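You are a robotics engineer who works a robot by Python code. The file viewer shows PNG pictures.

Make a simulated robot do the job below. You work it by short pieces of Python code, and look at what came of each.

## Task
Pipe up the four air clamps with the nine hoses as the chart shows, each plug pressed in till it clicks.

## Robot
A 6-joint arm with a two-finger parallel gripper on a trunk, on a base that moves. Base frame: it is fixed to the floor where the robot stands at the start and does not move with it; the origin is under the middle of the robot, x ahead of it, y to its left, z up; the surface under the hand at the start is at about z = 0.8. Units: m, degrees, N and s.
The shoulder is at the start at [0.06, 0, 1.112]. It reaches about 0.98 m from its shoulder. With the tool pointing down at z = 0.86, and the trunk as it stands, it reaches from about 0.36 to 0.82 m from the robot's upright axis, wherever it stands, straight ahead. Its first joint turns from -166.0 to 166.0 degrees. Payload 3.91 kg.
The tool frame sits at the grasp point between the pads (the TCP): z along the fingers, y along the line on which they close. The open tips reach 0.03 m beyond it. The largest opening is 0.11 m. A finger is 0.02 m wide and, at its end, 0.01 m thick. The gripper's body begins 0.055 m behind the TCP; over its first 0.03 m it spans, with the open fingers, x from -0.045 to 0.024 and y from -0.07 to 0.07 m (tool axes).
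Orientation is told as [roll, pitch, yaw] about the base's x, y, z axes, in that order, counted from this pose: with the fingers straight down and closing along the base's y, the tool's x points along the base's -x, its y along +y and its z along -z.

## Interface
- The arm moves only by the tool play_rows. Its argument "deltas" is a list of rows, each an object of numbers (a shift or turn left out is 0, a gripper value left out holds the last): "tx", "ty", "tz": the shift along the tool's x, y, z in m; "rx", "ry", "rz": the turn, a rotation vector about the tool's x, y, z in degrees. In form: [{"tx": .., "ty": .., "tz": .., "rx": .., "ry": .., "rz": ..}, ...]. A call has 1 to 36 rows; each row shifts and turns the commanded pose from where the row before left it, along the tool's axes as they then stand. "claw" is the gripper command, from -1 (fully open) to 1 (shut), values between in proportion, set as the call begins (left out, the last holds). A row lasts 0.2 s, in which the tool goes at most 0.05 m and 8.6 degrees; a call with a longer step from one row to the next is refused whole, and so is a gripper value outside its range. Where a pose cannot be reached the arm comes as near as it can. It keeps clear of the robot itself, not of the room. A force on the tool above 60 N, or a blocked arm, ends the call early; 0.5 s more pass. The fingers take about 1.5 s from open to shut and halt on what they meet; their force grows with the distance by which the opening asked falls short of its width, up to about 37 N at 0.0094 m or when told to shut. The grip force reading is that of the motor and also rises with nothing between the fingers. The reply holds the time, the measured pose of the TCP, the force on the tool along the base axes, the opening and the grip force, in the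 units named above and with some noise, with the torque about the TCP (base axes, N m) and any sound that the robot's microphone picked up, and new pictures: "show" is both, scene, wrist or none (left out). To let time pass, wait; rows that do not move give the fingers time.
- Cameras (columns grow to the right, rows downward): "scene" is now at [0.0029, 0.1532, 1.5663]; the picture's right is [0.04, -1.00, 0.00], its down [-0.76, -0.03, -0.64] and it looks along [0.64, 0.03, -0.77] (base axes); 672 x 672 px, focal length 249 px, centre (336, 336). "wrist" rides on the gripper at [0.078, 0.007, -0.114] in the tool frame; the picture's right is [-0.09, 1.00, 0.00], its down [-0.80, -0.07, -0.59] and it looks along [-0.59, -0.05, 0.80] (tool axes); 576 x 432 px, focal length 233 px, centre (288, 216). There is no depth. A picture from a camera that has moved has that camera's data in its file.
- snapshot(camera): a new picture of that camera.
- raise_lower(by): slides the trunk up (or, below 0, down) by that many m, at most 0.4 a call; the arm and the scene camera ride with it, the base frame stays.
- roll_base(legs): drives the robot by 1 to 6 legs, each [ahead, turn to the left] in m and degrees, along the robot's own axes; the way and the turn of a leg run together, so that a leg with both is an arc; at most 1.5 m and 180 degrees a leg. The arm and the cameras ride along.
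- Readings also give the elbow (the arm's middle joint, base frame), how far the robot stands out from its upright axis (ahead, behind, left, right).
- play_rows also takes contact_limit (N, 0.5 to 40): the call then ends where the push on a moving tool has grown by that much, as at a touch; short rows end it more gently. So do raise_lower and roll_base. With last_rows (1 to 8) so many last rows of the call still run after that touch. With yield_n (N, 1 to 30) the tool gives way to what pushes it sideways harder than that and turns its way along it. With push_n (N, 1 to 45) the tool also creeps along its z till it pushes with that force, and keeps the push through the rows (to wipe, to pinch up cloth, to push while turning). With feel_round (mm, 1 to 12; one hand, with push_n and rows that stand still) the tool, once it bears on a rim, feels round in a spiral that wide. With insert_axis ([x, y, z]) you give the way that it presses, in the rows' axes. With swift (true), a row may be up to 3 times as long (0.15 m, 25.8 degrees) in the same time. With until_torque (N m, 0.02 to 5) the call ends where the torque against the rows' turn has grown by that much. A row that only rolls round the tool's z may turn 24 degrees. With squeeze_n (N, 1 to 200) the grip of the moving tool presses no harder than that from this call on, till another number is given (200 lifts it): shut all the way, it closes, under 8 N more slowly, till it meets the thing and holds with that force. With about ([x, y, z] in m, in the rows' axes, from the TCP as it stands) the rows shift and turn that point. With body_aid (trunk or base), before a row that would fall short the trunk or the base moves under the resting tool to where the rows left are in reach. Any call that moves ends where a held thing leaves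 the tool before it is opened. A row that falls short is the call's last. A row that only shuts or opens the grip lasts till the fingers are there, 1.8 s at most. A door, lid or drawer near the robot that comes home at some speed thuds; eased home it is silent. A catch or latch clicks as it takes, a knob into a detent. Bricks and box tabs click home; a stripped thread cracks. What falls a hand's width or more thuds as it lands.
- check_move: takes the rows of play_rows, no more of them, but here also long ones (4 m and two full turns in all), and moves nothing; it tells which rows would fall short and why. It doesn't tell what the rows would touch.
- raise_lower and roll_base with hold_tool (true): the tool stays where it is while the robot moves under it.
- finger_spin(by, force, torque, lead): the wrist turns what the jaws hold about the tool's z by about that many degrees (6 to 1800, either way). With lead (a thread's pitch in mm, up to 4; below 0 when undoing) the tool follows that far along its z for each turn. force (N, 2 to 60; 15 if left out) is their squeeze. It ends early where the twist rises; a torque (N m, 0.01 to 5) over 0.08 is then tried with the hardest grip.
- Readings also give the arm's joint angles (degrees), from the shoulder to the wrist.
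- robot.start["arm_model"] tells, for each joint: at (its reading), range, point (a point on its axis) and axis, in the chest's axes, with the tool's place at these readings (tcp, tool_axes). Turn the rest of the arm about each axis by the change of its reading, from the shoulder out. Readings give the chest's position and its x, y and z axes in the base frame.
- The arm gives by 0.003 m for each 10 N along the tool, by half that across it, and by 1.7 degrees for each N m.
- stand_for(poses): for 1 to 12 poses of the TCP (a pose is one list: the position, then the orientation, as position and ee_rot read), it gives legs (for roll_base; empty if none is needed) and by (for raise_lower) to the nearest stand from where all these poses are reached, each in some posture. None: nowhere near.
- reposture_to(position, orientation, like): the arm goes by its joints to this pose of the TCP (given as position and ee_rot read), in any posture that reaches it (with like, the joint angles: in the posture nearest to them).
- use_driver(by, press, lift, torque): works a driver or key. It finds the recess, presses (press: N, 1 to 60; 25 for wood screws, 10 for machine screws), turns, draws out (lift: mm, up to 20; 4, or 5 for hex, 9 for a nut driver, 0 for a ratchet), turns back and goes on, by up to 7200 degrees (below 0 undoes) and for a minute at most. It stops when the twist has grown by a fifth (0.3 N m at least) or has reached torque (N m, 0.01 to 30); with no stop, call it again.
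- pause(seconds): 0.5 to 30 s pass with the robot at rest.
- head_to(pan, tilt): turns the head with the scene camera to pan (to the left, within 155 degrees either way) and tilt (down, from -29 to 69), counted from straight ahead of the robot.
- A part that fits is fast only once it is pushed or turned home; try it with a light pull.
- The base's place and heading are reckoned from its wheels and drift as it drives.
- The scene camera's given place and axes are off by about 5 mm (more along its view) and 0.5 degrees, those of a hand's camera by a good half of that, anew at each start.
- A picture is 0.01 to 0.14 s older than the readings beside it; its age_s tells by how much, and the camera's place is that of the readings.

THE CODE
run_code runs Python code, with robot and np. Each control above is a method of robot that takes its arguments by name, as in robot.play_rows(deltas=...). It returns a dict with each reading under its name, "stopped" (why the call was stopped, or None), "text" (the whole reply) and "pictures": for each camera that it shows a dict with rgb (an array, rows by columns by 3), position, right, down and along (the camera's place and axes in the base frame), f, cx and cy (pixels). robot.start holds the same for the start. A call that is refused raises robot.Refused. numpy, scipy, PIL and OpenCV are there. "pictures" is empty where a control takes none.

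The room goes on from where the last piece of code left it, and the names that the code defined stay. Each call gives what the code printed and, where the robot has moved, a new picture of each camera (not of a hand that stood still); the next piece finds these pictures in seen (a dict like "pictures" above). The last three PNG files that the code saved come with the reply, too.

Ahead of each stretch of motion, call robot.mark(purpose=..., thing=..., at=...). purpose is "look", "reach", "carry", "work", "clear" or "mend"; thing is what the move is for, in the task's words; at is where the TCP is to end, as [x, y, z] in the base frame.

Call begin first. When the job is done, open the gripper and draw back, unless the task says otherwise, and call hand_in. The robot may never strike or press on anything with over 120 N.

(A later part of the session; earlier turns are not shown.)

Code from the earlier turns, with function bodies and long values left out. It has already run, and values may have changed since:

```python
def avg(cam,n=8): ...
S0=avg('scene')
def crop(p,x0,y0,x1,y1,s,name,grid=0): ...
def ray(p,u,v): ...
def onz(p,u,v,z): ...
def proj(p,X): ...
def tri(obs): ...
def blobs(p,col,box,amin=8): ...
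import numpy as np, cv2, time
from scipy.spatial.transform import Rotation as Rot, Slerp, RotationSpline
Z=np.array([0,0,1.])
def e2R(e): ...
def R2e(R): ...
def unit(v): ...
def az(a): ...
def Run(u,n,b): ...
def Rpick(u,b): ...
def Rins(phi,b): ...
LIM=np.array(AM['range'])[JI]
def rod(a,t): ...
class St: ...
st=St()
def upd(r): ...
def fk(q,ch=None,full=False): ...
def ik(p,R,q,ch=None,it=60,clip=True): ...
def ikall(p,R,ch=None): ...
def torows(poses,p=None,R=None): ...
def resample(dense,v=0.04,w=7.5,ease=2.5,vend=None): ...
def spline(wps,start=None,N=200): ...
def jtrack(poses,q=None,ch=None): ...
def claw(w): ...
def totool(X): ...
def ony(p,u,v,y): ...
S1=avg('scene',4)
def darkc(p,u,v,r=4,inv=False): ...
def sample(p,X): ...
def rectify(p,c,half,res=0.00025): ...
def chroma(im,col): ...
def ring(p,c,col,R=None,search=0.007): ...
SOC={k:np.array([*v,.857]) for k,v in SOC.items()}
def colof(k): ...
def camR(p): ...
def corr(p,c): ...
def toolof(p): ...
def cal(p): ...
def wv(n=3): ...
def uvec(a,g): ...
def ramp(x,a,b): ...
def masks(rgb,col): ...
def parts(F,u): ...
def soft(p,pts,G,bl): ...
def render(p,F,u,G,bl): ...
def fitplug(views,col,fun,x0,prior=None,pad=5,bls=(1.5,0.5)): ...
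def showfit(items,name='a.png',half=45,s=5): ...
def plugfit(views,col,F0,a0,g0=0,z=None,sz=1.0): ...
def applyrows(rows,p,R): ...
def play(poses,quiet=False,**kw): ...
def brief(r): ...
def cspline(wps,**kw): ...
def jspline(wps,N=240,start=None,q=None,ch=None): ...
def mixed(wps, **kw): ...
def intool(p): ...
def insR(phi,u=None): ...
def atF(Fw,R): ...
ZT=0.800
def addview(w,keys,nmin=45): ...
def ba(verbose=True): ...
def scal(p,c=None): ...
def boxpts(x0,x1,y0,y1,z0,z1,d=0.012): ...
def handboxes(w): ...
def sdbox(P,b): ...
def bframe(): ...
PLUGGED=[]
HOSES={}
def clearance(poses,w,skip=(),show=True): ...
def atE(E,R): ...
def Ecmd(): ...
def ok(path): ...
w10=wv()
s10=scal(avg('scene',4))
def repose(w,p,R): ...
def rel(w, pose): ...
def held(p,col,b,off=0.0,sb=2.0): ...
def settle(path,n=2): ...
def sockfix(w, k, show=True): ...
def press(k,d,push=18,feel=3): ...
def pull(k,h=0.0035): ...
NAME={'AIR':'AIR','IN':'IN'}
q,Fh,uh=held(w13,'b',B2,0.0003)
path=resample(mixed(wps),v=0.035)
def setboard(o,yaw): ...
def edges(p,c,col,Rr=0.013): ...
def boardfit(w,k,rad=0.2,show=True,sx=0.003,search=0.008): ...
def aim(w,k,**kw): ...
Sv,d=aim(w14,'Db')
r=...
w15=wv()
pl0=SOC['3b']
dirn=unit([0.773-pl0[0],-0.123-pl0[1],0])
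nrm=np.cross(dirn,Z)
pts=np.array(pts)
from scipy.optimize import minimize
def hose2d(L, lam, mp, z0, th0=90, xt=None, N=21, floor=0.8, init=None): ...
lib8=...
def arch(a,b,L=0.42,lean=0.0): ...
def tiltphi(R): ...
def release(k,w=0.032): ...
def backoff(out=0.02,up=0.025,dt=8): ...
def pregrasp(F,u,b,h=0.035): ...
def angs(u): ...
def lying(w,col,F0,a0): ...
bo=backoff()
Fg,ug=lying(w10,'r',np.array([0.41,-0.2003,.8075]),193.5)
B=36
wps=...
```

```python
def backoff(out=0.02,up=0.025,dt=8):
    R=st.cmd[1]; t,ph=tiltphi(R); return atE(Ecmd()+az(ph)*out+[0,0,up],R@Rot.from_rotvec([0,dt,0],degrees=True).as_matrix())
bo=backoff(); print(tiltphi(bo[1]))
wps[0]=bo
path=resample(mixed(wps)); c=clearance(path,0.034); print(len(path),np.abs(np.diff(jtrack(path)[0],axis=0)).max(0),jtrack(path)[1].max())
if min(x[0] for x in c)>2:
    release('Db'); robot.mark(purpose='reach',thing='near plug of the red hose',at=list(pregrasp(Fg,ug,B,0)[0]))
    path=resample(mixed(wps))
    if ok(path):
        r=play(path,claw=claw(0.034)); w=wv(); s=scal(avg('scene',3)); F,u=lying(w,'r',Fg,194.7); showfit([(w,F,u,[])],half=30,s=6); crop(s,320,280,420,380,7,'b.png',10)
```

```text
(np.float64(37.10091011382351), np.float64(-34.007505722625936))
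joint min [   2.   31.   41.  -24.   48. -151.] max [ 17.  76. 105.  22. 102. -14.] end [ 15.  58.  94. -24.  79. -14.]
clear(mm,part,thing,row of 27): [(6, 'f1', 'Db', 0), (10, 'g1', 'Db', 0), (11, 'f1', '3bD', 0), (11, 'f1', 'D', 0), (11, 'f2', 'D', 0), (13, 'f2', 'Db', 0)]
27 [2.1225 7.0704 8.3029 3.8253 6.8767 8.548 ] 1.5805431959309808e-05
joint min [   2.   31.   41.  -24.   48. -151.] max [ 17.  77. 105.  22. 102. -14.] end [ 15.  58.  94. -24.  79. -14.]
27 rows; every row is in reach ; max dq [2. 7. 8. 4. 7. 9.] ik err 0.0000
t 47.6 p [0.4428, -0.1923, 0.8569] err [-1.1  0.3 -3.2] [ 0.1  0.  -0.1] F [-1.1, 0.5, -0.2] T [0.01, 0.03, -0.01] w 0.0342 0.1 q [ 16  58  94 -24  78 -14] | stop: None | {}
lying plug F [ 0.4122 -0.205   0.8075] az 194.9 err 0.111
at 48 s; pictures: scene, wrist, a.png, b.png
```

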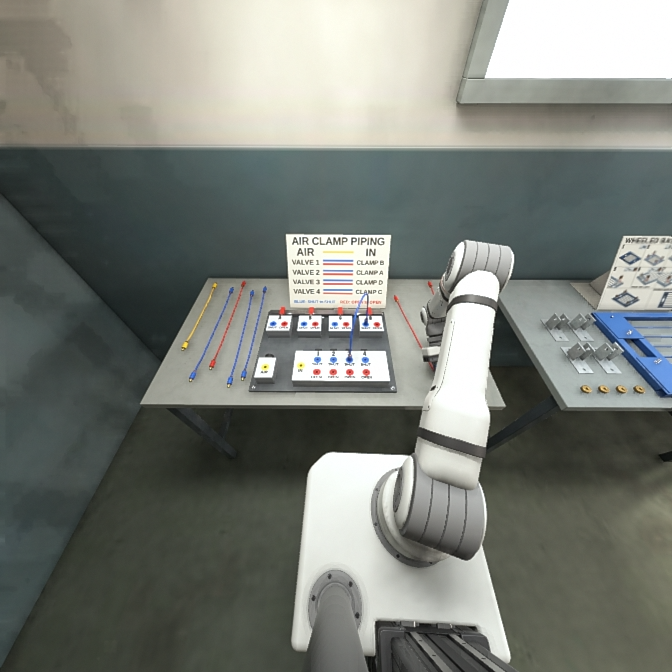

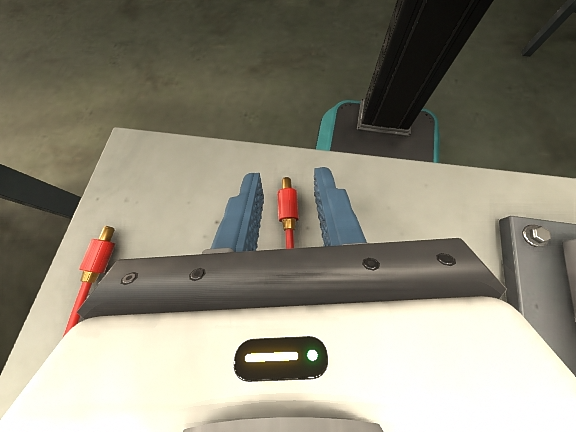

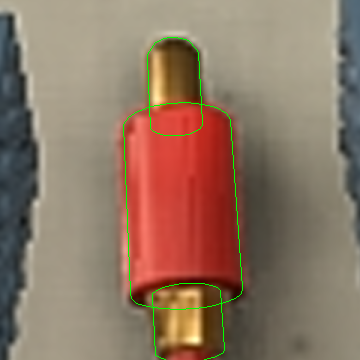

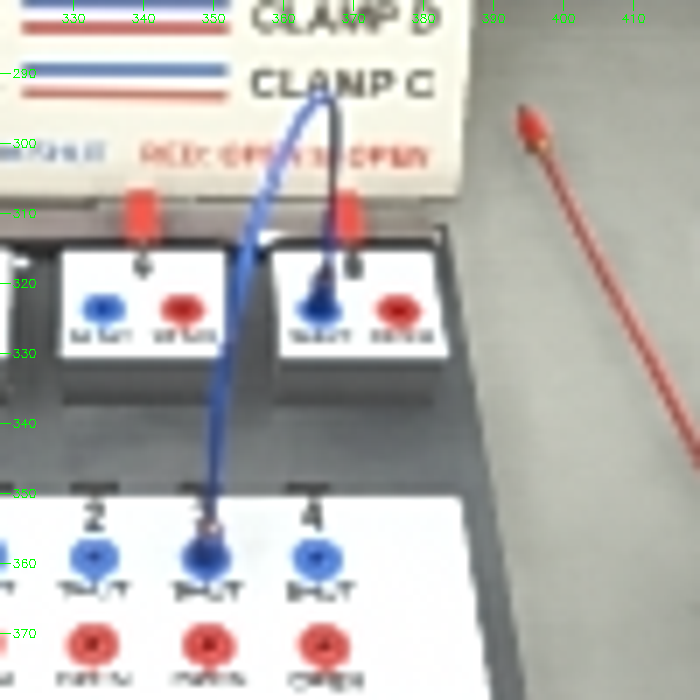

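```python
def meanpos(w): return (w['tp']+st.p+fk(st.q)[0])/3
def rebase(w):
    # lay the book-kept commanded place on the mean of the readings (no motion)
    st.cmd=(meanpos(w),st.cmd[1])
def grab(w,F,u,b,col,back=0.0085,up=0.0012,tight=1):
    Rg=Rpick(u,b); tg=atE(F-back*u+[0,0,up],Rg); m=meanpos(w)
    d=tg[0]-w['tp']; d[2]=tg[0][2]-m[2]; rebase(w)
    r=play(cspline([(st.cmd[0]+d,Rg)],v=0.008,ease=1.5),contact_limit=4,quiet=True); print('down: F',r['contact_force'],r['stopped'],'E z %.4f'%(st.p+0.03*st.R[:,2])[2])
    r=play([st.cmd]*4,claw=1); w2=wv(); rebase(w2); q,Fh,uh=held(w2,col,b,up); showfit([(q,Fh,uh,[np.array([0,0,.03])])],half=45,s=5); st.b=b; return w2
print(w['tp'],st.p,fk(st.q)[0])
w=grab(w,F,u,B,'r')
print(ikall(*atF(SOC['3r'],insR(148))), ikall(*atF(SOC['3r']+[0,0,.03],insR(148))))
```

```text
[ 0.4431 -0.1943  0.8573] [ 0.4428 -0.1923  0.8569] [ 0.4432 -0.1935  0.8574]
down: F [0.6, -0.1, -0.3] None E z 0.8090
t 50.8 p [0.4452, -0.1937, 0.8264] err [1.4 1.9 0.1] [ 0.1 -0.2 -0.2] F [-0.4, 0.5, 0.6] T [-0.01, -0.02, 0.01] w 0.015 37.4 q [ 16  62  92 -25  77 -13] | stop: None | {'mean force': [-0.13, 0.11, 0.05]}
held: ahead of tips 10.2 mm, x [ 2.2  0.  -0.1  0.6] F [ 0.0051 -0.0001  0.0389] err 0.123
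[array([-36.8095,  34.3797, 140.2087,  75.9728, -34.9333,  -8.8227]), array([ -36.8322,   34.3822,  140.1991, -103.9719,   34.9318,  171.1435])] [array([-36.8105,  29.006 , 140.8188,  82.7969, -34.0548, -17.096 ]), array([-36.8318,  29.0091, 140.8075, -97.1475,  34.0557, 162.8679])]
at 51 s; pictures: scene, wrist, a.png
```

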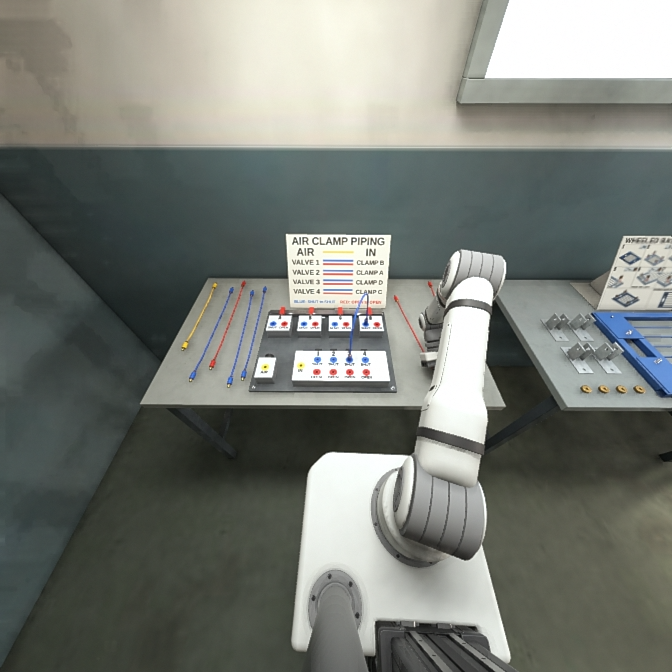

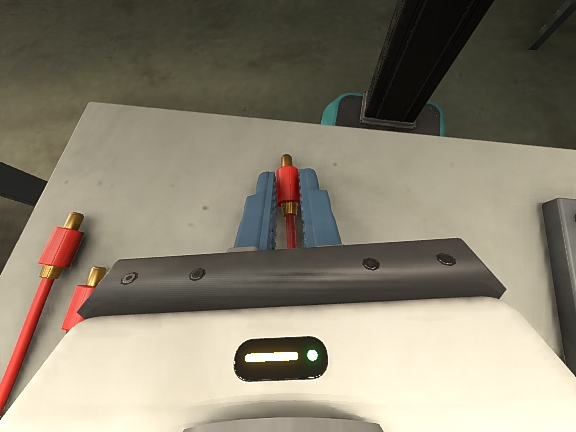

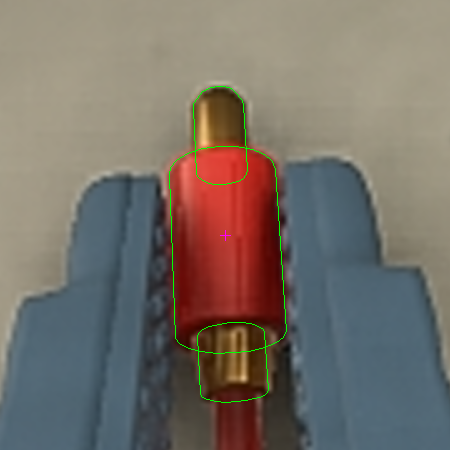

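```python
def heldR(phi,dip,u=None):
    # plug dipped by dip, hand on the side phi (90 = plug straight down)
    return Rot.from_rotvec(az(phi-90)*np.radians(90-dip)).as_matrix()@insR(phi)
print(heldR(190,0)@st.hu, heldR(190,60)@st.hu)
k='3r'; S=SOC[k]; Ri=insR(148); p,R=st.cmd
robot.mark(purpose='carry',thing='red hose plug to valve 3 OPEN',at=list(atF(S,Ri)[0]))
wps=[(p+[0.003,0,0.035],R),atF([0.45,-0.18,1.02],heldR(185,50)),atF([0.455,-0.02,0.99],heldR(160,80)),atF(S+[-0.003,-0.025,0.055],insR(149)),atF(S+[0,0,0.022],Ri)]
path=resample(mixed(wps)); c=clearance(path,0.015); print(np.abs(np.diff(jtrack(path)[0],axis=0)).max(0),jtrack(path)[1].max())
if min([x[0] for x in c]+[9])>2 and ok(path):
    r=play(settle(path,1)); w=wv(); Sv,d=aim(w,k)
    showfit([(w,w['tp']+w['tR']@st.hF,w['tR']@st.hu,[Sv])],half=45,s=5)
```

```text
[-0.9848 -0.1736 -0.    ] [-0.4924 -0.0868 -0.866 ]
joint min [-37.   5.  92. -99.  12. -27.] max [ 24.  62. 145.  -2.  79. 165.] end [-37.  30. 141. -99.  34. 165.]
clear(mm,part,thing,row of 22): [(12, 'f1', 'table', 0), (12, 'f2', 'table', 0)]
[ 9.0125  6.7324  5.1763 13.3782  7.7819 24.9896] 1.8337784772080135e-05
22 rows; every row is in reach ; max dq [ 9.  7.  5. 13.  8. 25.] ik err 0.0000
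t 55.7 p [0.4267, 0.13, 0.915] err [-1.3 -1.8  1.7] [ 0.2 -0.  -0.1] F [0.3, -1.4, -0.4] T [0.03, 0.02, 0.0] w 0.015 36.5 q [-37  30 141 -99  34 165] | stop: None | {}
rings {'1r': 72, '2r': 72, '3r': 72, '4r': 72, '1b': 72, '2b': 70} shift mm [-1.3  0.9  1. ] rot [-2.9 -0.9 -5.3] bias -0.01 med 0.08 px
 tip to hole mm [  0.9   1.6 -11.2] axis [ 0.0002  0.0029 -1.    ]
at 56 s; pictures: scene, wrist, a.png
```

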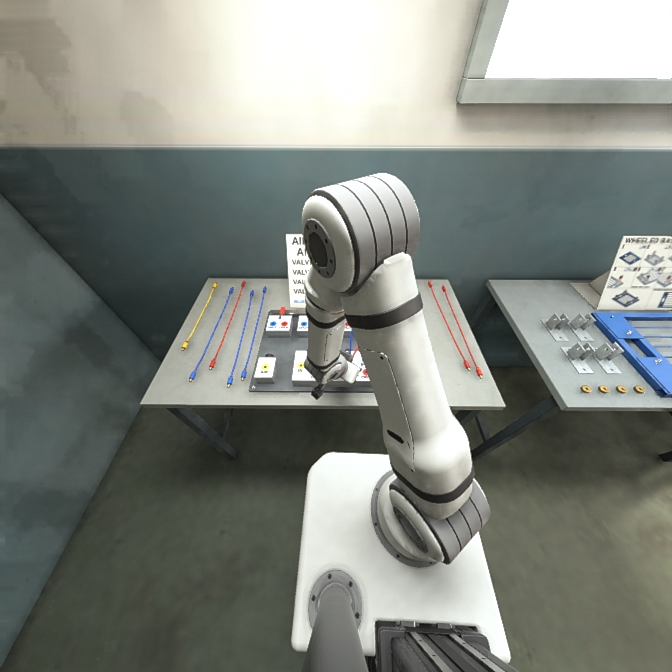

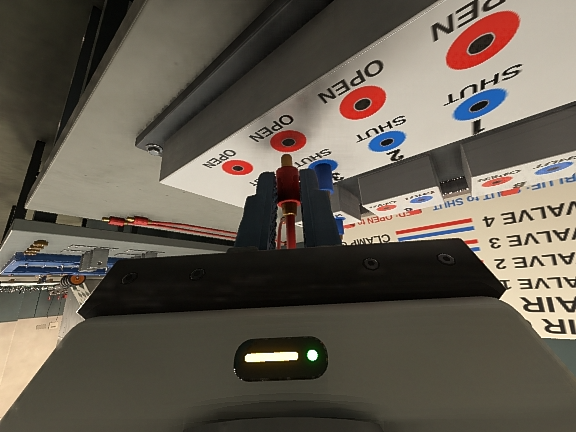

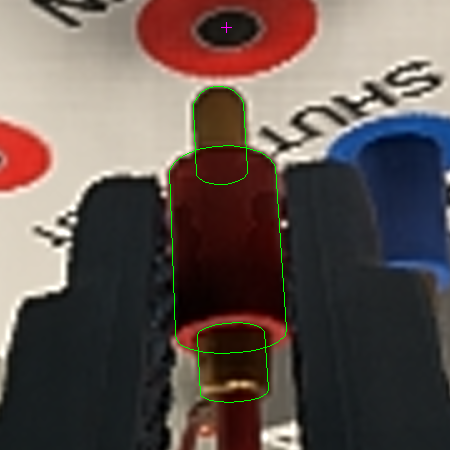

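```python
def press(k,d,push=18,feel=3,yaw=0):
    p,R=st.cmd; robot.mark(purpose='work',thing='press the plug into '+NAME[k],at=[float(a) for a in p+d-[0,0,0.012]])
    Fw=p+R@st.hF; R=Rot.from_rotvec(Z*np.radians(yaw)).as_matrix()@R
    wp=[atF(Fw+[d[0],d[1],d[2]+0.004],R)] if d[2]<-0.007 else []
    r=play(cspline(wp+[atF(Fw+[d[0],d[1],d[2]+0.001],R)],v=0.006,w=4,ease=1.5),contact_limit=6,quiet=True)
    if r['stopped']: print('early touch',r['contact_force'],r['stopped'])
    r=upd(robot.play_rows(deltas=[{}]*10,push_n=push,feel_round=feel,insert_axis=[float(a) for a in R.T@(-Z)])); st.cmd=(st.p.copy(),st.R.copy())
    print('press: t',r['clock'],'heard',r.get('heard'),'went',r.get('the tool went since the first touch'),'F',r['contact_force'],'q',np.round(st.q),'|',r['stopped'])
    print(' turned',np.round(Rot.from_matrix(st.R@R.T).as_rotvec(degrees=True),1),'F over face mm',np.round((st.p+st.R@st.hF-SOC[k])*1e3,1)); return r
print(ik(*atF(S,Rot.from_rotvec(Z*np.radians(-14)).as_matrix()@st.cmd[1]),st.q))
r=press(k,d,yaw=-14)
if 'snap' in str(r.get('heard','')): r=pull(k)
w=wv(); showfit([(w,w['tp']+w['tR']@st.hF,w['tR']@st.hu,[])],half=45,s=5)
```

```text
(array([-38.1406,  35.7737, 134.6325, -82.8695,  36.676 , 163.8566]), np.float64(6.574252017242315e-08))
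press: t 61.8 heard snap went [-0.0009, 0.0008, -0.0079] F [-3.2, -1.1, 0.9] q [-39.  37. 134. -84.  39. 166.] | stopped in row 10: it sank and bears again, or is held from two sides; the commanded pose is now the measured one
 turned [-1.2 -1.7 -0.6] F over face mm [0.6 1.9 0. ]
t 62.9 p [0.4309, 0.1379, 0.8908] err [ 0.2 -0.2 -3.3] [0.3 0.3 0.2] F [-1.4, 1.0, -10.9] T [0.19, 0.23, 0.01] w 0.015 37.1 q [-39  36 135 -84  38 166] | stop: None | {'mean force': [-0.82, 0.45, -9.81]}
at 63 s; pictures: scene, wrist, a.png
```

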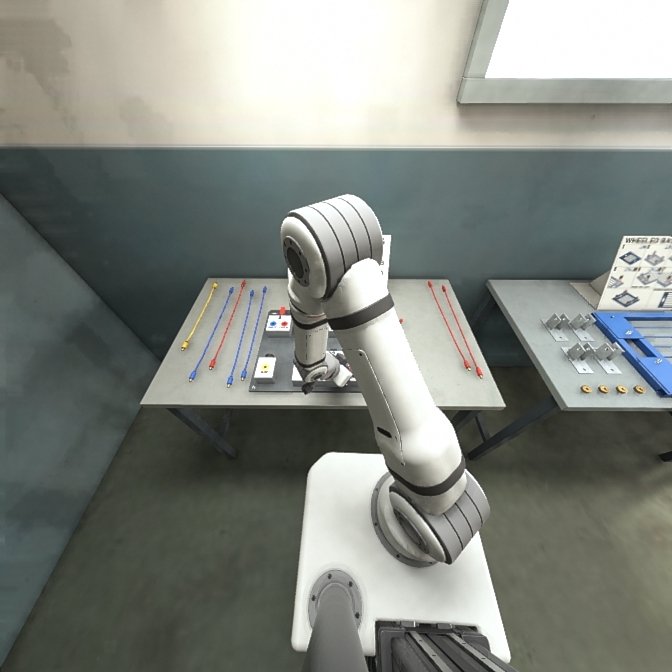

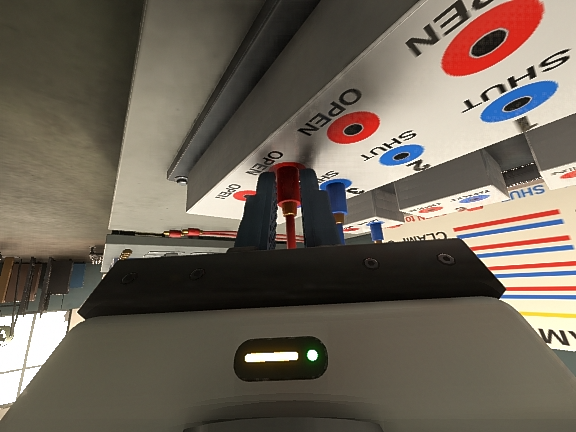

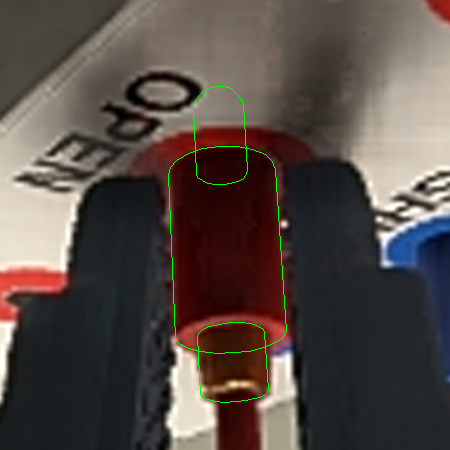

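```python
lib9=r'''
def branches(wps,q0,ch=None,margin=8):
    C=[]
    for w in wps:
        c=ikall(w[0],w[1],ch); assert c,('no IK',w[0],R2e(w[1])); C.append(c)
    wt=np.array([1,1,1,1,1,0.7]); pen=lambda q:20*np.maximum(0,margin-np.minimum(q-LIM[:,0],LIM[:,1]-q))[[3,5]].sum()
    paths=[(0,[np.array(q0)])]
    for c in C: paths=[min(((s+(np.abs(q-P[-1])*wt).sum()+pen(q),P+[q]) for s,P in paths),key=lambda t:t[0]) for q in c]
    return min(paths,key=lambda t:t[0])[1][1:]
def plan(wps,then=(),v=0.04,w=7.5,wd=0.03,skip=(),ch=None,dqmax=17,start=None,q=None):
    q0=st.q if q is None else q
    Q=branches(list(wps)+list(then),q0,ch); print('branch',[np.round(x[3:]).astype(int).tolist() for x in Q])
    dense=mixed([(a[0],a[1],b) for a,b in zip(wps,Q)],ch=ch,start=start,q=q)
    Qd,_=jtrack(dense,q0,ch)
    P=np.array([d[0] for d in dense]); RR=Rot.from_matrix([d[1] for d in dense])
    c=np.max([np.linalg.norm(np.diff(P,axis=0),axis=1)/v,np.degrees((RR[:-1].inv()*RR[1:]).magnitude())/w,np.abs(np.diff(Qd,axis=0)).max(1)/dqmax],0)+1e-9
    s=np.r_[0,np.cumsum(c)]; T=s[-1]; ease=2.5; n=max(1,int(np.ceil(T)))
    while True:
        kk=np.arange(n)+.5; sp=np.minimum(1,np.minimum(kk/ease+0.1,(n-kk)/ease+0.1))
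        if sp.sum()>=T: break
        n+=1
    ss=np.minimum(np.cumsum(sp)/sp.sum()*T,T); sl=Slerp(s,RR)
    path=[(np.array([np.interp(x,s,P[:,i]) for i in range(3)]),sl(x).as_matrix()) for x in ss]
    st.clear=clearance(path,wd,skip); Qs,Es=jtrack(path,q0,ch)
    print(len(path),'rows, max dq',np.round(np.abs(np.diff(Qs,axis=0)).max(0)),'ik err %.4f'%Es.max(),'end q',np.round(Qs[-1])); st.qend=Qs[-1]
    st.good=Es.max()<0.001 and np.abs(Qs[-1]-Q[len(wps)-1]).max()<5 and min([x[0] for x in st.clear if x[2] not in HOSES]+[9])>0
    return path
def go(path,**kw):
    assert st.good,'plan not good'
    c=robot.check_move(deltas=torows(path,*st.cmd)[:36])['text']; assert c=='every row is in reach',c
    return play(path,**kw)
def pull(k,h=0.003):
    p,R=st.cmd; robot.mark(purpose='work',thing='light pull on the plug in '+NAME[k],at=[float(a) for a in p+[0,0,h]])
    r=play([(p+[0,0,h/2],R)]+[(p+[0,0,h],R)]*3,contact_limit=12,quiet=True); st.pre=(p,R)
    print('pull: rose %.1f mm'%((st.p[2]-p[2])*1e3),'F',r.get('mean force',r['contact_force']),r.get('heard'),r['stopped']); return r
def trail(k,Ft):
    A=SOC[k]+[0,0,.032]; Ft=np.array(Ft); t=np.linspace(0,1,40)[:,None]; d=unit((Ft-A)*[1,1,0])
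    return (1-t)**3*A+3*t*(1-t)**2*(A+0.2*Z)+3*t*t*(1-t)*(Ft-0.17*d+0.11*Z)+t**3*Ft
'''
open('lib9.py','w').write(lib9); exec(lib9)
s=scal(avg('scene',3)); print(onz(s,402,322,0.812))
HOSES['3rD']=trail('3r',[0.735,-0.105,0.81])
Fg=np.array([0.735,-0.105,0.81]); ug=uvec(-40,28)
wps=[backoff(0.02,0.025,9),atE([0.405,0.10,0.975],Rins(160,10)),atE([0.47,-0.05,1.0],Rins(220,0)),atE([0.60,-0.14,0.97],Rins(280,0))]
then=[pregrasp(Fg,ug,42)]
path=plan(wps,then,wd=0.032)
```

```text
[ 0.7218 -0.0989  0.812 ]
branch [[-69, 32, 149], [-15, 25, 54], [0, 41, -47], [0, 48, -115], [-26, 27, -122]]
joint min [ -39.    7.   98.  -83.   25. -115.] max [ 14.  36. 139.   0.  48. 165.] end [  14.   34.   98.    0.   48. -115.]
clear(mm,part,thing,row of 26): [(11, 'f2', '3rD', 0), (13, 'f1', 'valve', 0), (13, 'f2', 'valve', 0)]
26 rows, max dq [ 4.  5.  4. 12.  4. 16.] ik err 0.0000 end q [  14.   34.   98.    0.   48. -115.]
at 63 s; pictures: none, as the robot has not moved
```

```python
def leave(k,wps_fn,then=(),purpose='reach',thing='',at=None,wopen=0.032,wnext=None,**kw):
    release(k,wopen); path=plan(wps_fn(),then,wd=wopen,**kw)
    robot.mark(purpose=purpose,thing=thing,at=[float(a) for a in (at if at is not None else path[-1][0])])
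    return go(path,**({'claw':claw(wnext)} if wnext else {}))
r=leave('3r',lambda:[backoff(0.02,0.025,9)]+wps[1:],then,thing='free plug of the red hose',at=pregrasp(Fg,ug,42,0)[0])
wa=wv(); sa=scal(avg('scene',3)); crop(sa,320,280,440,385,6,'b.png',10)
```

```text
branch [[-69, 32, 150], [-16, 25, 54], [0, 41, -47], [0, 48, -114], [-26, 27, -122]]
joint min [ -39.    7.   97.  -83.   25. -114.] max [ 14.  36. 139.   0.  48. 166.] end [  14.   34.   97.    0.   48. -114.]
clear(mm,part,thing,row of 26): [(6, 'f2', '3r', 0), (10, 'f2', 'valve', 0), (10, 'g2', '3r', 0), (11, 'f1', '3r', 0), (11, 'f1', 'valve', 0), (12, 'f2', '3rD', 0), (13, 'g1', '3r', 0), (15, 'g2', '3rD', 0)]
26 rows, max dq [ 4.  5.  4. 12.  4. 16.] ik err 0.0000 end q [  14.   34.   97.    0.   48. -114.]
t 69.6 p [0.6008, -0.1403, 0.9992] err [ 0.8 -0.3 -0.8] [-0.2 -0.2  0.2] F [0.7, -0.2, 0.8] T [-0.01, 0.0, -0.02] w 0.0314 0.0 q [  14   34   98    0   48 -115] | stop: None | {}
at 70 s; pictures: scene, wrist, b.png
```

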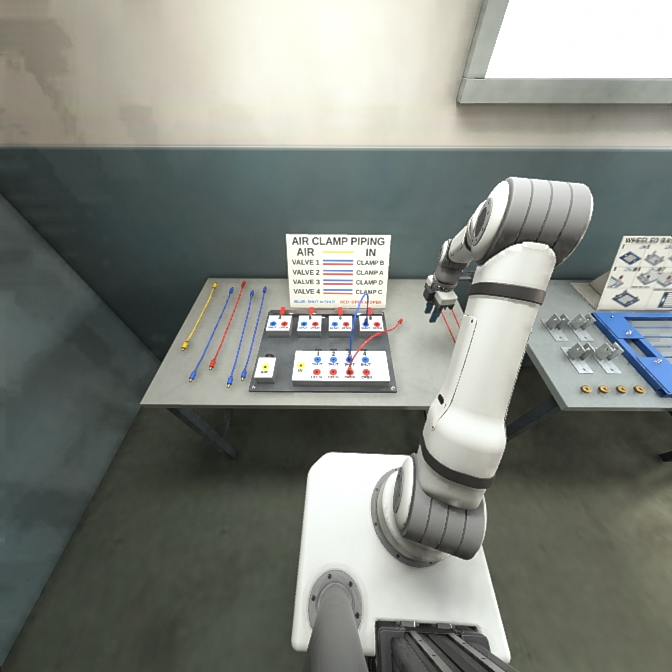

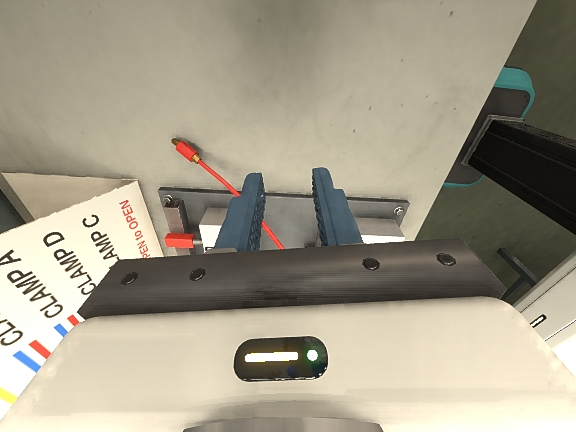

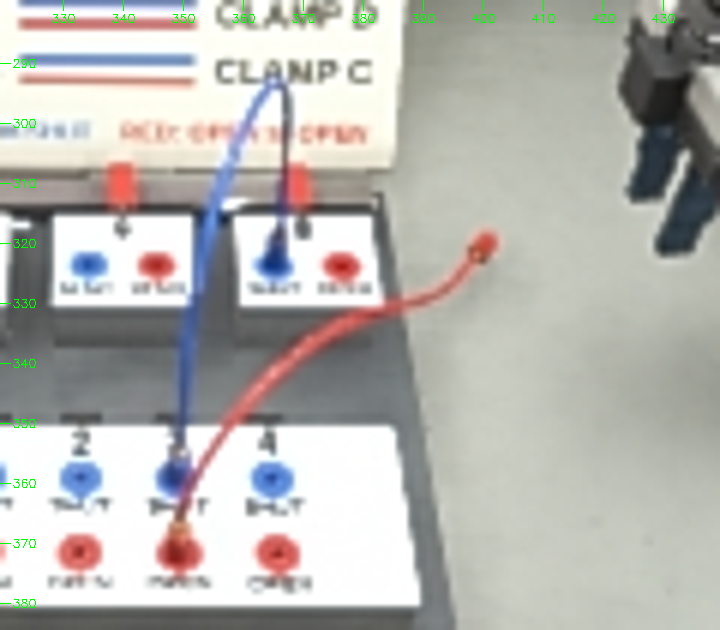

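```python
def resting(views,col,F0,a0,g0,zs=ZT,sg=15):
    # plug resting on a surface: on its body when flat, on its nose when dipped
    def fz(g): g=np.radians(g); return zs+max(0.0075*np.cos(g)+max(0,-0.024*np.sin(g)),0.012*np.sin(g)+0.0028*np.cos(g))
    fun=lambda x:(np.array([F0[0]+x[0]*1e-3,F0[1]+x[1]*1e-3,fz(g0+x[3])]),uvec(a0+x[2],g0+x[3]))
    x,e=fitplug(views,col,fun,np.zeros(4),lambda x:[x[3]/sg],bls=(3,1.5,0.5)); F,u=fun(x); print('resting plug F',F,'az %.1f dip %.1f err %.3f'%(a0+x[2],g0+x[3],e)); return F,u
F0=onz(wa,180.5,144,0.8075); print(F0)
F,u=resting([wa,sa],'r',F0,-30,10); F,u=resting([wa],'r',F,*angs(u)); showfit([(wa,F,u,[]),(sa,F,u,[])],half=27,s=7)
def curve3d(pa,ptsa,pb,ptsb,t0=0.1,t1=0.5):
    Bc=np.array(ptsb,float); tt=np.linspace(0,len(Bc)-1,400); Bc=np.c_[np.interp(tt,range(len(Bc)),Bc[:,0]),np.interp(tt,range(len(Bc)),Bc[:,1])]; out=[]
    for a in ptsa:
        o,d=ray(pa,*a); X=o+np.outer(np.linspace(t0,t1,800),d); D=np.linalg.norm(proj(pb,X)[:,None]-Bc[None],axis=2).min(1); i=D.argmin(); out.append(np.r_[X[i],D[i]])
    return np.array(out)
print(curve3d(wa,[(205,164),(220,177),(237,192),(266,229),(281,246)],sa,[(398.5,322.5),(395.5,326),(392,328.6),(387,330),(380,331.5),(372,335.5),(364,342),(356,352)]))
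```

```text
[ 0.7406 -0.0947  0.8075]
resting plug F [ 0.7423 -0.0929  0.807 ] az -29.0 dip 20.9 err 0.114
resting plug F [ 0.7423 -0.0929  0.807 ] az -29.2 dip 20.4 err 0.100
[[ 0.7342 -0.0375  0.7412  0.0161]
 [ 0.6984 -0.0391  0.7857  0.0217]
 [ 0.6592 -0.0573  0.8554  0.002 ]
 [ 0.6194 -0.0153  0.8738  0.0186]
 [ 0.5946  0.0722  0.8124  0.01  ]]
at 70 s; pictures: a.png
```

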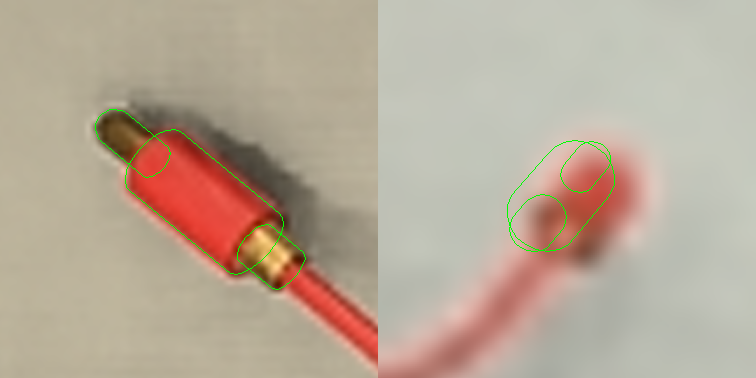

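```python
B2=42
path=plan([atE(F+[-0.035,-0.02,0.10],Run(uvec(-42,28),Z,B2)),pregrasp(F,u,B2)],[atE(SOC['Dr']+[0,0,.008],Rins(-35,B2))],wd=0.032)
r=go(settle(path,1)); w=wv(); F,u=resting([w],'r',F,*angs(u),sg=2); showfit([(w,F,u,[])],half=35,s=6)
```

```text
branch [[-24, 29, -124], [-49, 15, -109], [19, 99, -154]]
joint min [   3.   34.   92.  -49.   15. -124.] max [  14.   51.   97.    0.   48. -109.] end [   3.   51.   93.  -49.   15. -109.]
clear(mm,part,thing,row of 10): [(14, 'f1', '3rD', 9)]
10 rows, max dq [ 2.  3.  2. 10.  6.  7.] ik err 0.0000 end q [   3.   51.   93.  -49.   15. -109.]
t 72.1 p [0.7231, -0.0804, 0.87] err [-0.6  2.1 -1.4] [ 0.1  0.  -0. ] F [0.4, -0.6, 0.2] T [0.03, 0.0, 0.02] w 0.0314 0.0 q [   4   51   93  -49   15 -109] | stop: None | {}
resting plug F [ 0.7388 -0.0915  0.807 ] az -28.4 dip 20.5 err 0.098
at 72 s; pictures: scene, wrist, a.png
```

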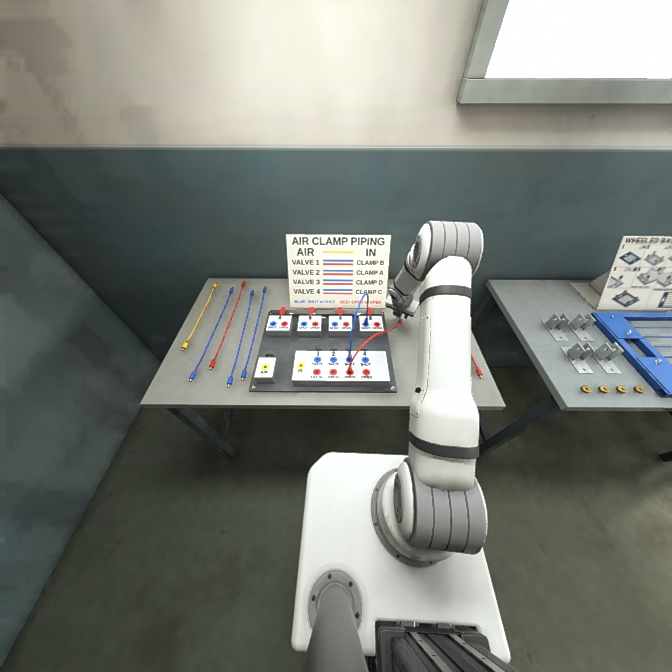

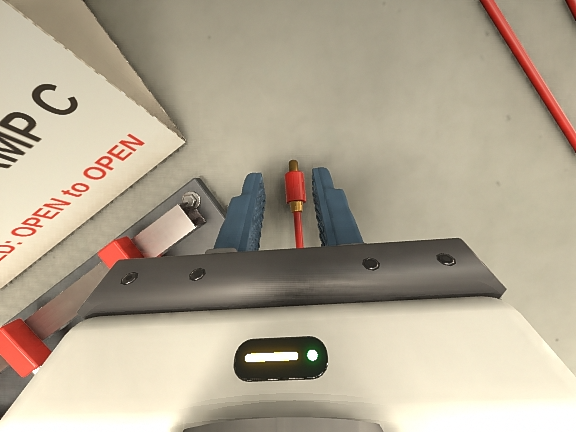

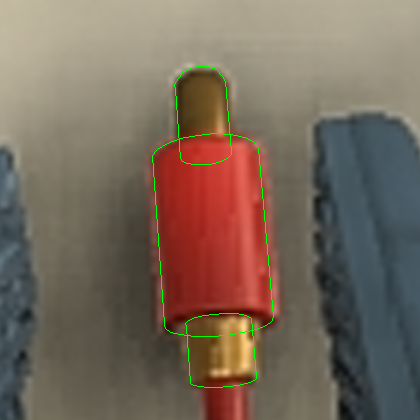

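```python
c=clearance([pregrasp(F,u,B2,0)],0.032); assert min([x[0] for x in c if x[2] not in HOSES]+[9])>2
w=grab(w,F,u,B2,'r',up=0.0)
HOSES.pop('3rD')
k='Dr'; S=SOC[k]; Ri=insR(-38); p,R=st.cmd
wps=[(p+[-0.003,0.002,0.025],R),atF([0.715,-0.07,0.895],heldR(-33,58)),atF(S+[0.012,-0.02,0.048],insR(-37)),atF(S+[0,0,0.022],Ri)]
path=plan(wps,[atF(S,Ri)],v=0.035,wd=0.015)
```

```text
clear(mm,part,thing,row of 1): [(-5, 'body', '3rD', 0), (2, 'f1', '3rD', 0), (4, 'g1', '3rD', 0), (5, 'f1', 'table', 0), (5, 'f2', 'table', 0), (7, 'body', 'D', 0)]
down: F [-0.3, -0.1, -0.2] None E z 0.8112
t 75.4 p [0.7223, -0.0863, 0.8364] err [ 2.3 -2.9 -0.2] [-0.  -0.   0.1] F [-0.6, 0.5, 0.2] T [0.0, 0.04, 0.0] w 0.0146 36.5 q [   4   55   93  -57   13 -102] | stop: None | {'mean force': [-0.33, -0.11, -0.15]}
held: ahead of tips 7.1 mm, x [-0.9 -0.   0.1  0. ] F [0.0048 0.0001 0.0353] err 0.137
branch [[-52, 14, -106], [5, 67, -157], [20, 105, -152], [21, 98, -152], [21, 97, -153]]
joint min [   3.   50.   39.  -58.   13. -157.] max [   9.   73.   94.   21.  105. -101.] end [   6.   71.   48.   21.   98. -152.]
clear(mm,part,thing,row of 14): []
14 rows, max dq [ 1.  4.  7. 16. 11. 16.] ik err 0.0000 end q [   6.   71.   48.   21.   98. -152.]
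at 75 s; pictures: scene, wrist, a.png
```

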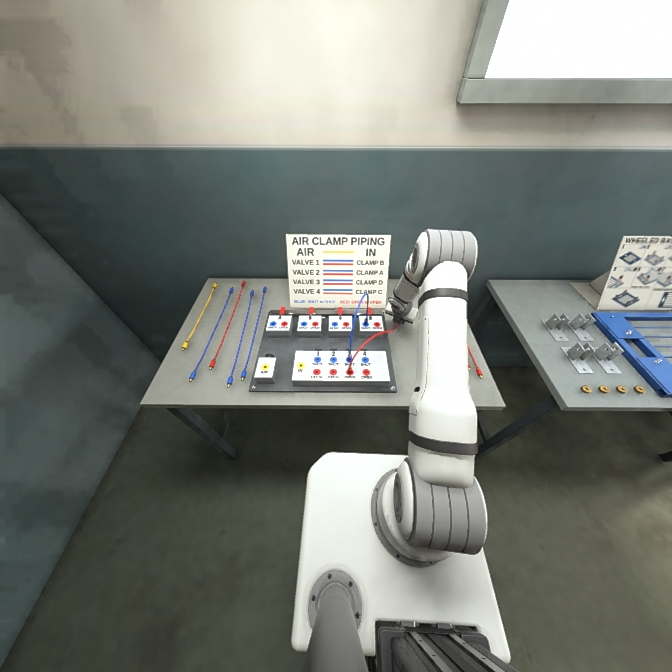

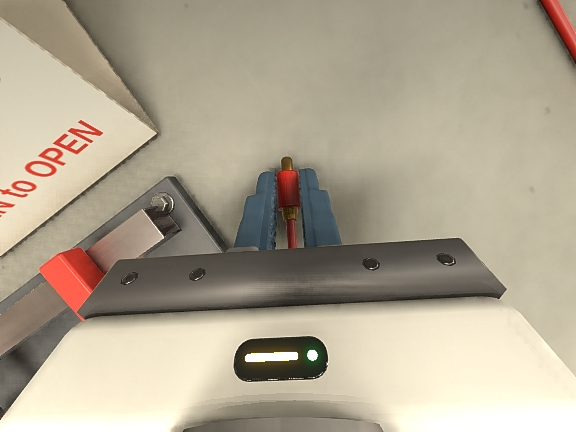

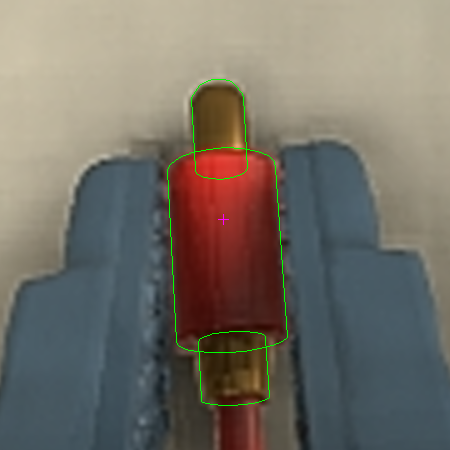

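```python
VIEWS=[]
def insert(k,yaw=0,maxd=0.007,**kw):
    w=wv(); VIEWS.append((k,w,list(PLUGGED))); Sv,d=aim(w,k,**kw); items=[(w,w['tp']+w['tR']@st.hF,w['tR']@st.hu,[Sv])]
    if np.hypot(d[0],d[1])<maxd and -0.016<d[2]<-0.005:
        r=press(k,d,yaw=yaw)
        if 'snap' in str(r.get('heard','')): pull(k)
        w=wv(); items.append((w,w['tp']+w['tR']@st.hF,w['tR']@st.hu,[]))
    showfit(items,half=45,s=4); return d
robot.mark(purpose='carry',thing='red hose plug to clamp D OPEN',at=list(atF(S,Ri)[0]))
r=go(settle(path,1)); d=insert('Dr')
```

```text
t 78.7 p [0.6816, 0.0035, 0.9067] err [ 0.2 -0.6 -1.7] [ 0.2 -0.2  0.2] F [0.2, 0.3, -0.4] T [-0.02, -0.03, 0.0] w 0.0146 36.7 q [   6   71   47   21   98 -153] | stop: None | {}
rings {'Cr': 65, 'Dr': 68} shift mm [2.4 2.3 1.7] rot [ 1.6 -1.6 -0.8] bias -0.05 med 0.11 px
 tip to hole mm [ 0.7  1.5 -8.1] axis [ 0.0017  0.0038 -1.    ]
press: t 84.3 heard snap went [0.001, -0.0011, -0.0071] F [-2.6, -0.5, 1.3] q [   7.   76.   43.   22.  101. -152.] | stopped in row 10: it sank and bears again, or is held from two sides; the commanded pose is now the measured one
 turned [ 1.9  2.  -0.6] F over face mm [1.3 0.7 0.2]
pull: rose 0.0 mm F [-2.82, -0.36, -4.5] None None
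at 85 s; pictures: scene, wrist, a.png
```

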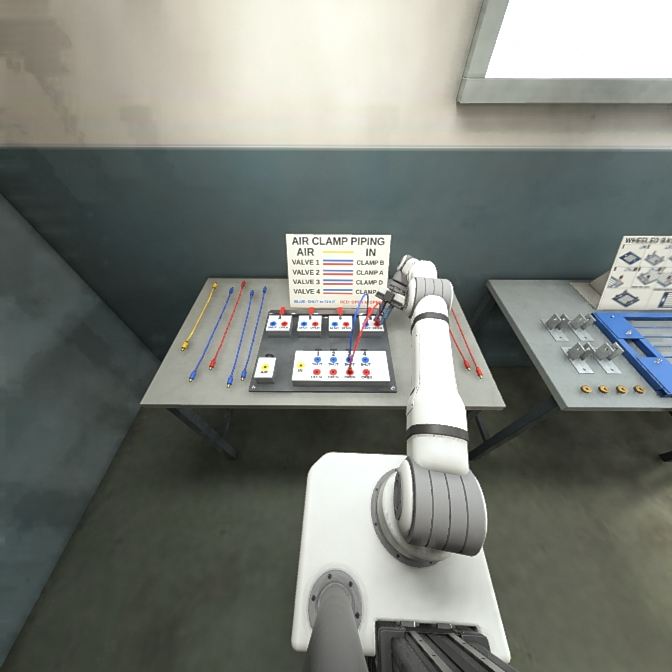

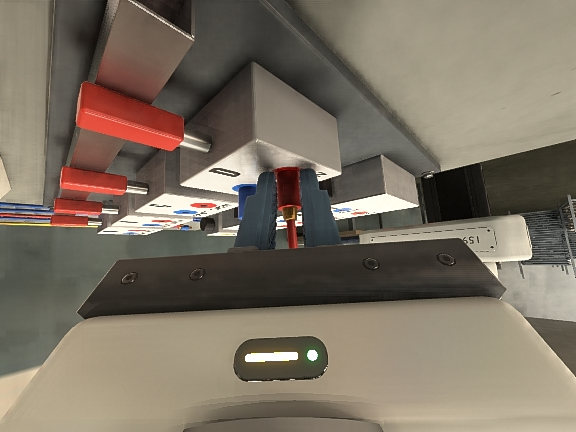

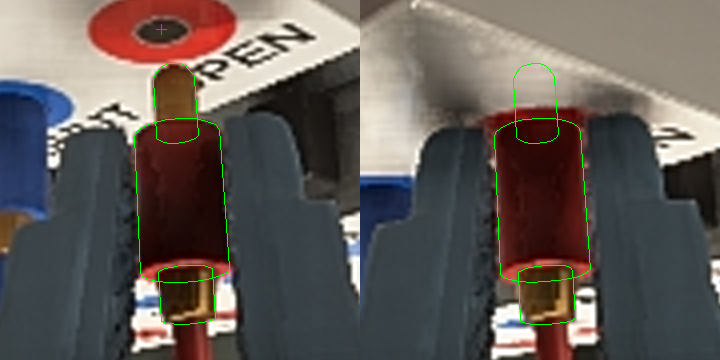

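```python
HOSES['3rD']=arch('3r','Dr')
s0=scal(S0); s1=scal(S1)
NEAR={}
for n,c,a,a0 in [('B3','b',(243.3,374.5),184),('B2','b',(229.7,381),186),('R1','r',(212,364),183),('B1','b',(192.5,375.5),181),('Y','y',(185,345),182),('R3','r',(466,363),186),('R4','r',(478.5,371),186)]:
    C=onz(s1 if n=='R4' else s0,*a,.8075); NEAR[n]=lying(s1 if n=='R4' else s0,c,C+0.012*az(a0),a0)
def wc(pose): return pose[0]-0.205*pose[1][:,2]
def ins(k,phi,b): return atE(SOC[k]+[0,0,.008],Rins(phi,b))
def free(k,a,b=42,dist=0.36): return pregrasp(np.r_[(SOC[k]+dist*az(a))[:2],.807],uvec(a,21),b,0)
PO={n:pregrasp(*NEAR[n],38,0) for n in NEAR}
PO.update({'Cb-40':ins('Cb',-40,41),'Cbfree':free('Cb',108),'4b250':ins('4b',250,45),'4r240':ins('4r',240,41),'4rfree':free('4r',-40),'Cr-30':ins('Cr',-30,45),'Cr30':ins('Cr',30,45),
 'Bb-40':ins('Bb',-40,41),'Bbfree':free('Bb',105),'1b180':ins('1b',180,45),'1r160':ins('1r',160,45),'Br-40':ins('Br',-40,41),'Ab-60':ins('Ab',-60,41),'Abfree':free('Ab',110),'2b180':ins('2b',180,45),'2r180':ins('2r',180,45),'IN135':ins('IN',150,41),'AIR135':ins('AIR',135,45)})
stands=[(0,0,0),(0.05,0,0),(0.05,0,.07),(0,0.1,0),(0.04,0.1,0),(0.04,0.1,.07),(0,0.4,0),(0.03,0.4,.07),(0,0.5,.0)]
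print(' '*8,stands)
for n,p in PO.items(): print('%-8s'%n,np.round(wc(p),2),'  '.join('%.3f'%np.linalg.norm(wc(p)-[a+.06,b,1.112+c]) for a,b,c in stands))
```

```text
lying plug F [0.4352 0.5371 0.8075] az 19.6 err 0.169
lying plug F [0.4632 0.4937 0.8075] az 360.0 err 0.158
lying plug F [0.4967 0.4972 0.8075] az 318.9 err 0.236
lying plug F [0.4369 0.5344 0.8075] az 360.5 err 0.191
lying plug F [0.6617 0.7545 0.8075] az 179.5 err 0.254
lying plug F [ 0.437  -0.2062  0.8075] az -7.4 err 0.164
lying plug F [ 0.4175 -0.2273  0.8075] az 129.1 err 0.248
         [(0, 0, 0), (0.05, 0, 0), (0.05, 0, 0.07), (0, 0.1, 0), (0.04, 0.1, 0), (0.04, 0.1, 0.07), (0, 0.4, 0), (0.03, 0.4, 0.07), (0, 0.5, 0.0)]
B3       [0.25 0.47 0.95] 0.535  0.519  0.544  0.449  0.433  0.464  0.261  0.291  0.252
B2       [0.27 0.49 0.95] 0.560  0.543  0.568  0.474  0.458  0.487  0.280  0.307  0.264
R1       [0.35 0.62 0.95] 0.707  0.688  0.707  0.621  0.603  0.625  0.401  0.414  0.355
B1       [0.24 0.53 0.95] 0.586  0.572  0.595  0.496  0.483  0.510  0.277  0.307  0.246
Y        [0.85 0.75 0.95] 1.106  1.071  1.084  1.041  1.011  1.024  0.884  0.873  0.849
R3       [ 0.25 -0.18  0.95] 0.305  0.277  0.323  0.373  0.355  0.391  0.631  0.644  0.724
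R4       [ 0.54 -0.38  0.95] 0.631  0.593  0.616  0.695  0.668  0.688  0.927  0.927  1.012
Cb-40    [0.78 0.08 1.04] 0.726  0.677  0.687  0.722  0.682  0.693  0.789  0.771  0.834
Cbfree   [0.58 0.41 1.02] 0.674  0.636  0.650  0.618  0.584  0.600  0.532  0.520  0.539
4b250    [ 0.44 -0.09  1.03] 0.397  0.350  0.372  0.431  0.396  0.416  0.623  0.619  0.704
4r240    [ 0.37 -0.07  1.04] 0.324  0.276  0.302  0.358  0.324  0.346  0.564  0.561  0.649
4rfree   [ 0.63 -0.09  1.02] 0.589  0.540  0.556  0.612  0.575  0.590  0.761  0.751  0.830
Cr-30    [0.81 0.05 1.03] 0.752  0.702  0.714  0.751  0.712  0.723  0.826  0.809  0.873
Cr30     [0.81 0.22 1.03] 0.781  0.734  0.745  0.759  0.720  0.731  0.771  0.753  0.801
Bb-40    [0.77 0.2  1.04] 0.745  0.697  0.708  0.725  0.685  0.696  0.745  0.726  0.777
Bbfree   [0.59 0.54 1.02] 0.762  0.728  0.741  0.695  0.665  0.679  0.558  0.546  0.542
1b180    [0.32 0.23 1.03] 0.362  0.327  0.351  0.307  0.273  0.301  0.323  0.325  0.384
1r160    [0.28 0.29 1.03] 0.374  0.347  0.369  0.304  0.276  0.304  0.263  0.270  0.319
Br-40    [0.78 0.16 1.04] 0.736  0.688  0.698  0.721  0.682  0.692  0.759  0.741  0.797
Ab-60    [0.73 0.29 1.04] 0.731  0.686  0.696  0.698  0.660  0.671  0.682  0.664  0.706
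Abfree   [0.57 0.65 1.02] 0.831  0.802  0.813  0.755  0.729  0.741  0.574  0.564  0.538
2b180    [0.33 0.18 1.03] 0.330  0.292  0.318  0.289  0.253  0.283  0.356  0.357  0.425
2r180    [0.28 0.18 1.03] 0.291  0.256  0.286  0.243  0.208  0.244  0.321  0.328  0.397
IN135    [0.33 0.36 1.04] 0.459  0.431  0.448  0.384  0.357  0.377  0.281  0.280  0.310
AIR135   [0.34 0.52 1.03] 0.598  0.577  0.591  0.513  0.493  0.509  0.314  0.314  0.289
at 85 s; pictures: none, as the robot has not moved
```

```python
crop(s0,175,320,265,395,11,'a.png',5)
def coarse(s,body,hose):
    C=onz(s,*body,.8075); H=onz(s,*hose,.804); u=unit((C-H)*[1,1,0]); return C+0.012*u,u
for n,s,a,b in [('B3',s0,(243.4,373.8),(248.2,352)),('B2',s0,(229.7,380),(236.3,356)),('R1',s0,(212,363.2),(220.3,342)),('B1',s0,(192.3,374.7),(204.3,352)),('Y',s0,(184.6,344.8),(195.5,323)),('R3',s0,(466,363),(455,338)),('R4',s1,(478.7,371.3),(467,345))]:
    NEAR[n]=coarse(s,a,b); print(n,NEAR[n][0],np.round(angs(NEAR[n][1])[0]%360,1))
PO.update({n:pregrasp(*NEAR[n],38,0) for n in NEAR})
print(' '*8,stands)
for n in NEAR: p=PO[n]; print('%-8s'%n,np.round(wc(p),2),'  '.join('%.3f'%np.linalg.norm(wc(p)-[a+.06,b,1.112+c]) for a,b,c in stands))
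```

```text
B3 [0.4404 0.4924 0.8075] 185.6
B2 [0.4139 0.5332 0.8075] 184.8
R1 [0.4803 0.6196 0.8075] 182.8
B1 [0.4298 0.6725 0.8075] 178.5
Y [0.5602 0.7554 0.8075] 183.1
R3 [ 0.5165 -0.3077  0.8075] 182.8
R4 [ 0.4825 -0.3421  0.8075] 181.6
         [(0, 0, 0), (0.05, 0, 0), (0.05, 0, 0.07), (0, 0.1, 0), (0.04, 0.1, 0), (0.04, 0.1, 0.07), (0, 0.4, 0), (0.03, 0.4, 0.07), (0, 0.5, 0.0)]
B3       [0.63 0.51 0.95] 0.784  0.748  0.766  0.723  0.692  0.711  0.605  0.600  0.595
B2       [0.61 0.55 0.95] 0.791  0.757  0.775  0.725  0.696  0.715  0.589  0.585  0.571
R1       [0.67 0.63 0.95] 0.893  0.859  0.875  0.826  0.796  0.813  0.674  0.667  0.647
B1       [0.62 0.67 0.95] 0.888  0.857  0.873  0.815  0.788  0.805  0.643  0.639  0.609
Y        [0.75 0.77 0.95] 1.045  1.013  1.026  0.974  0.946  0.961  0.800  0.791  0.759
R3       [ 0.71 -0.3   0.95] 0.732  0.688  0.708  0.779  0.745  0.764  0.967  0.961  1.042
R4       [ 0.68 -0.34  0.95] 0.720  0.677  0.697  0.771  0.740  0.758  0.973  0.969  1.051
at 85 s; pictures: a.png
```

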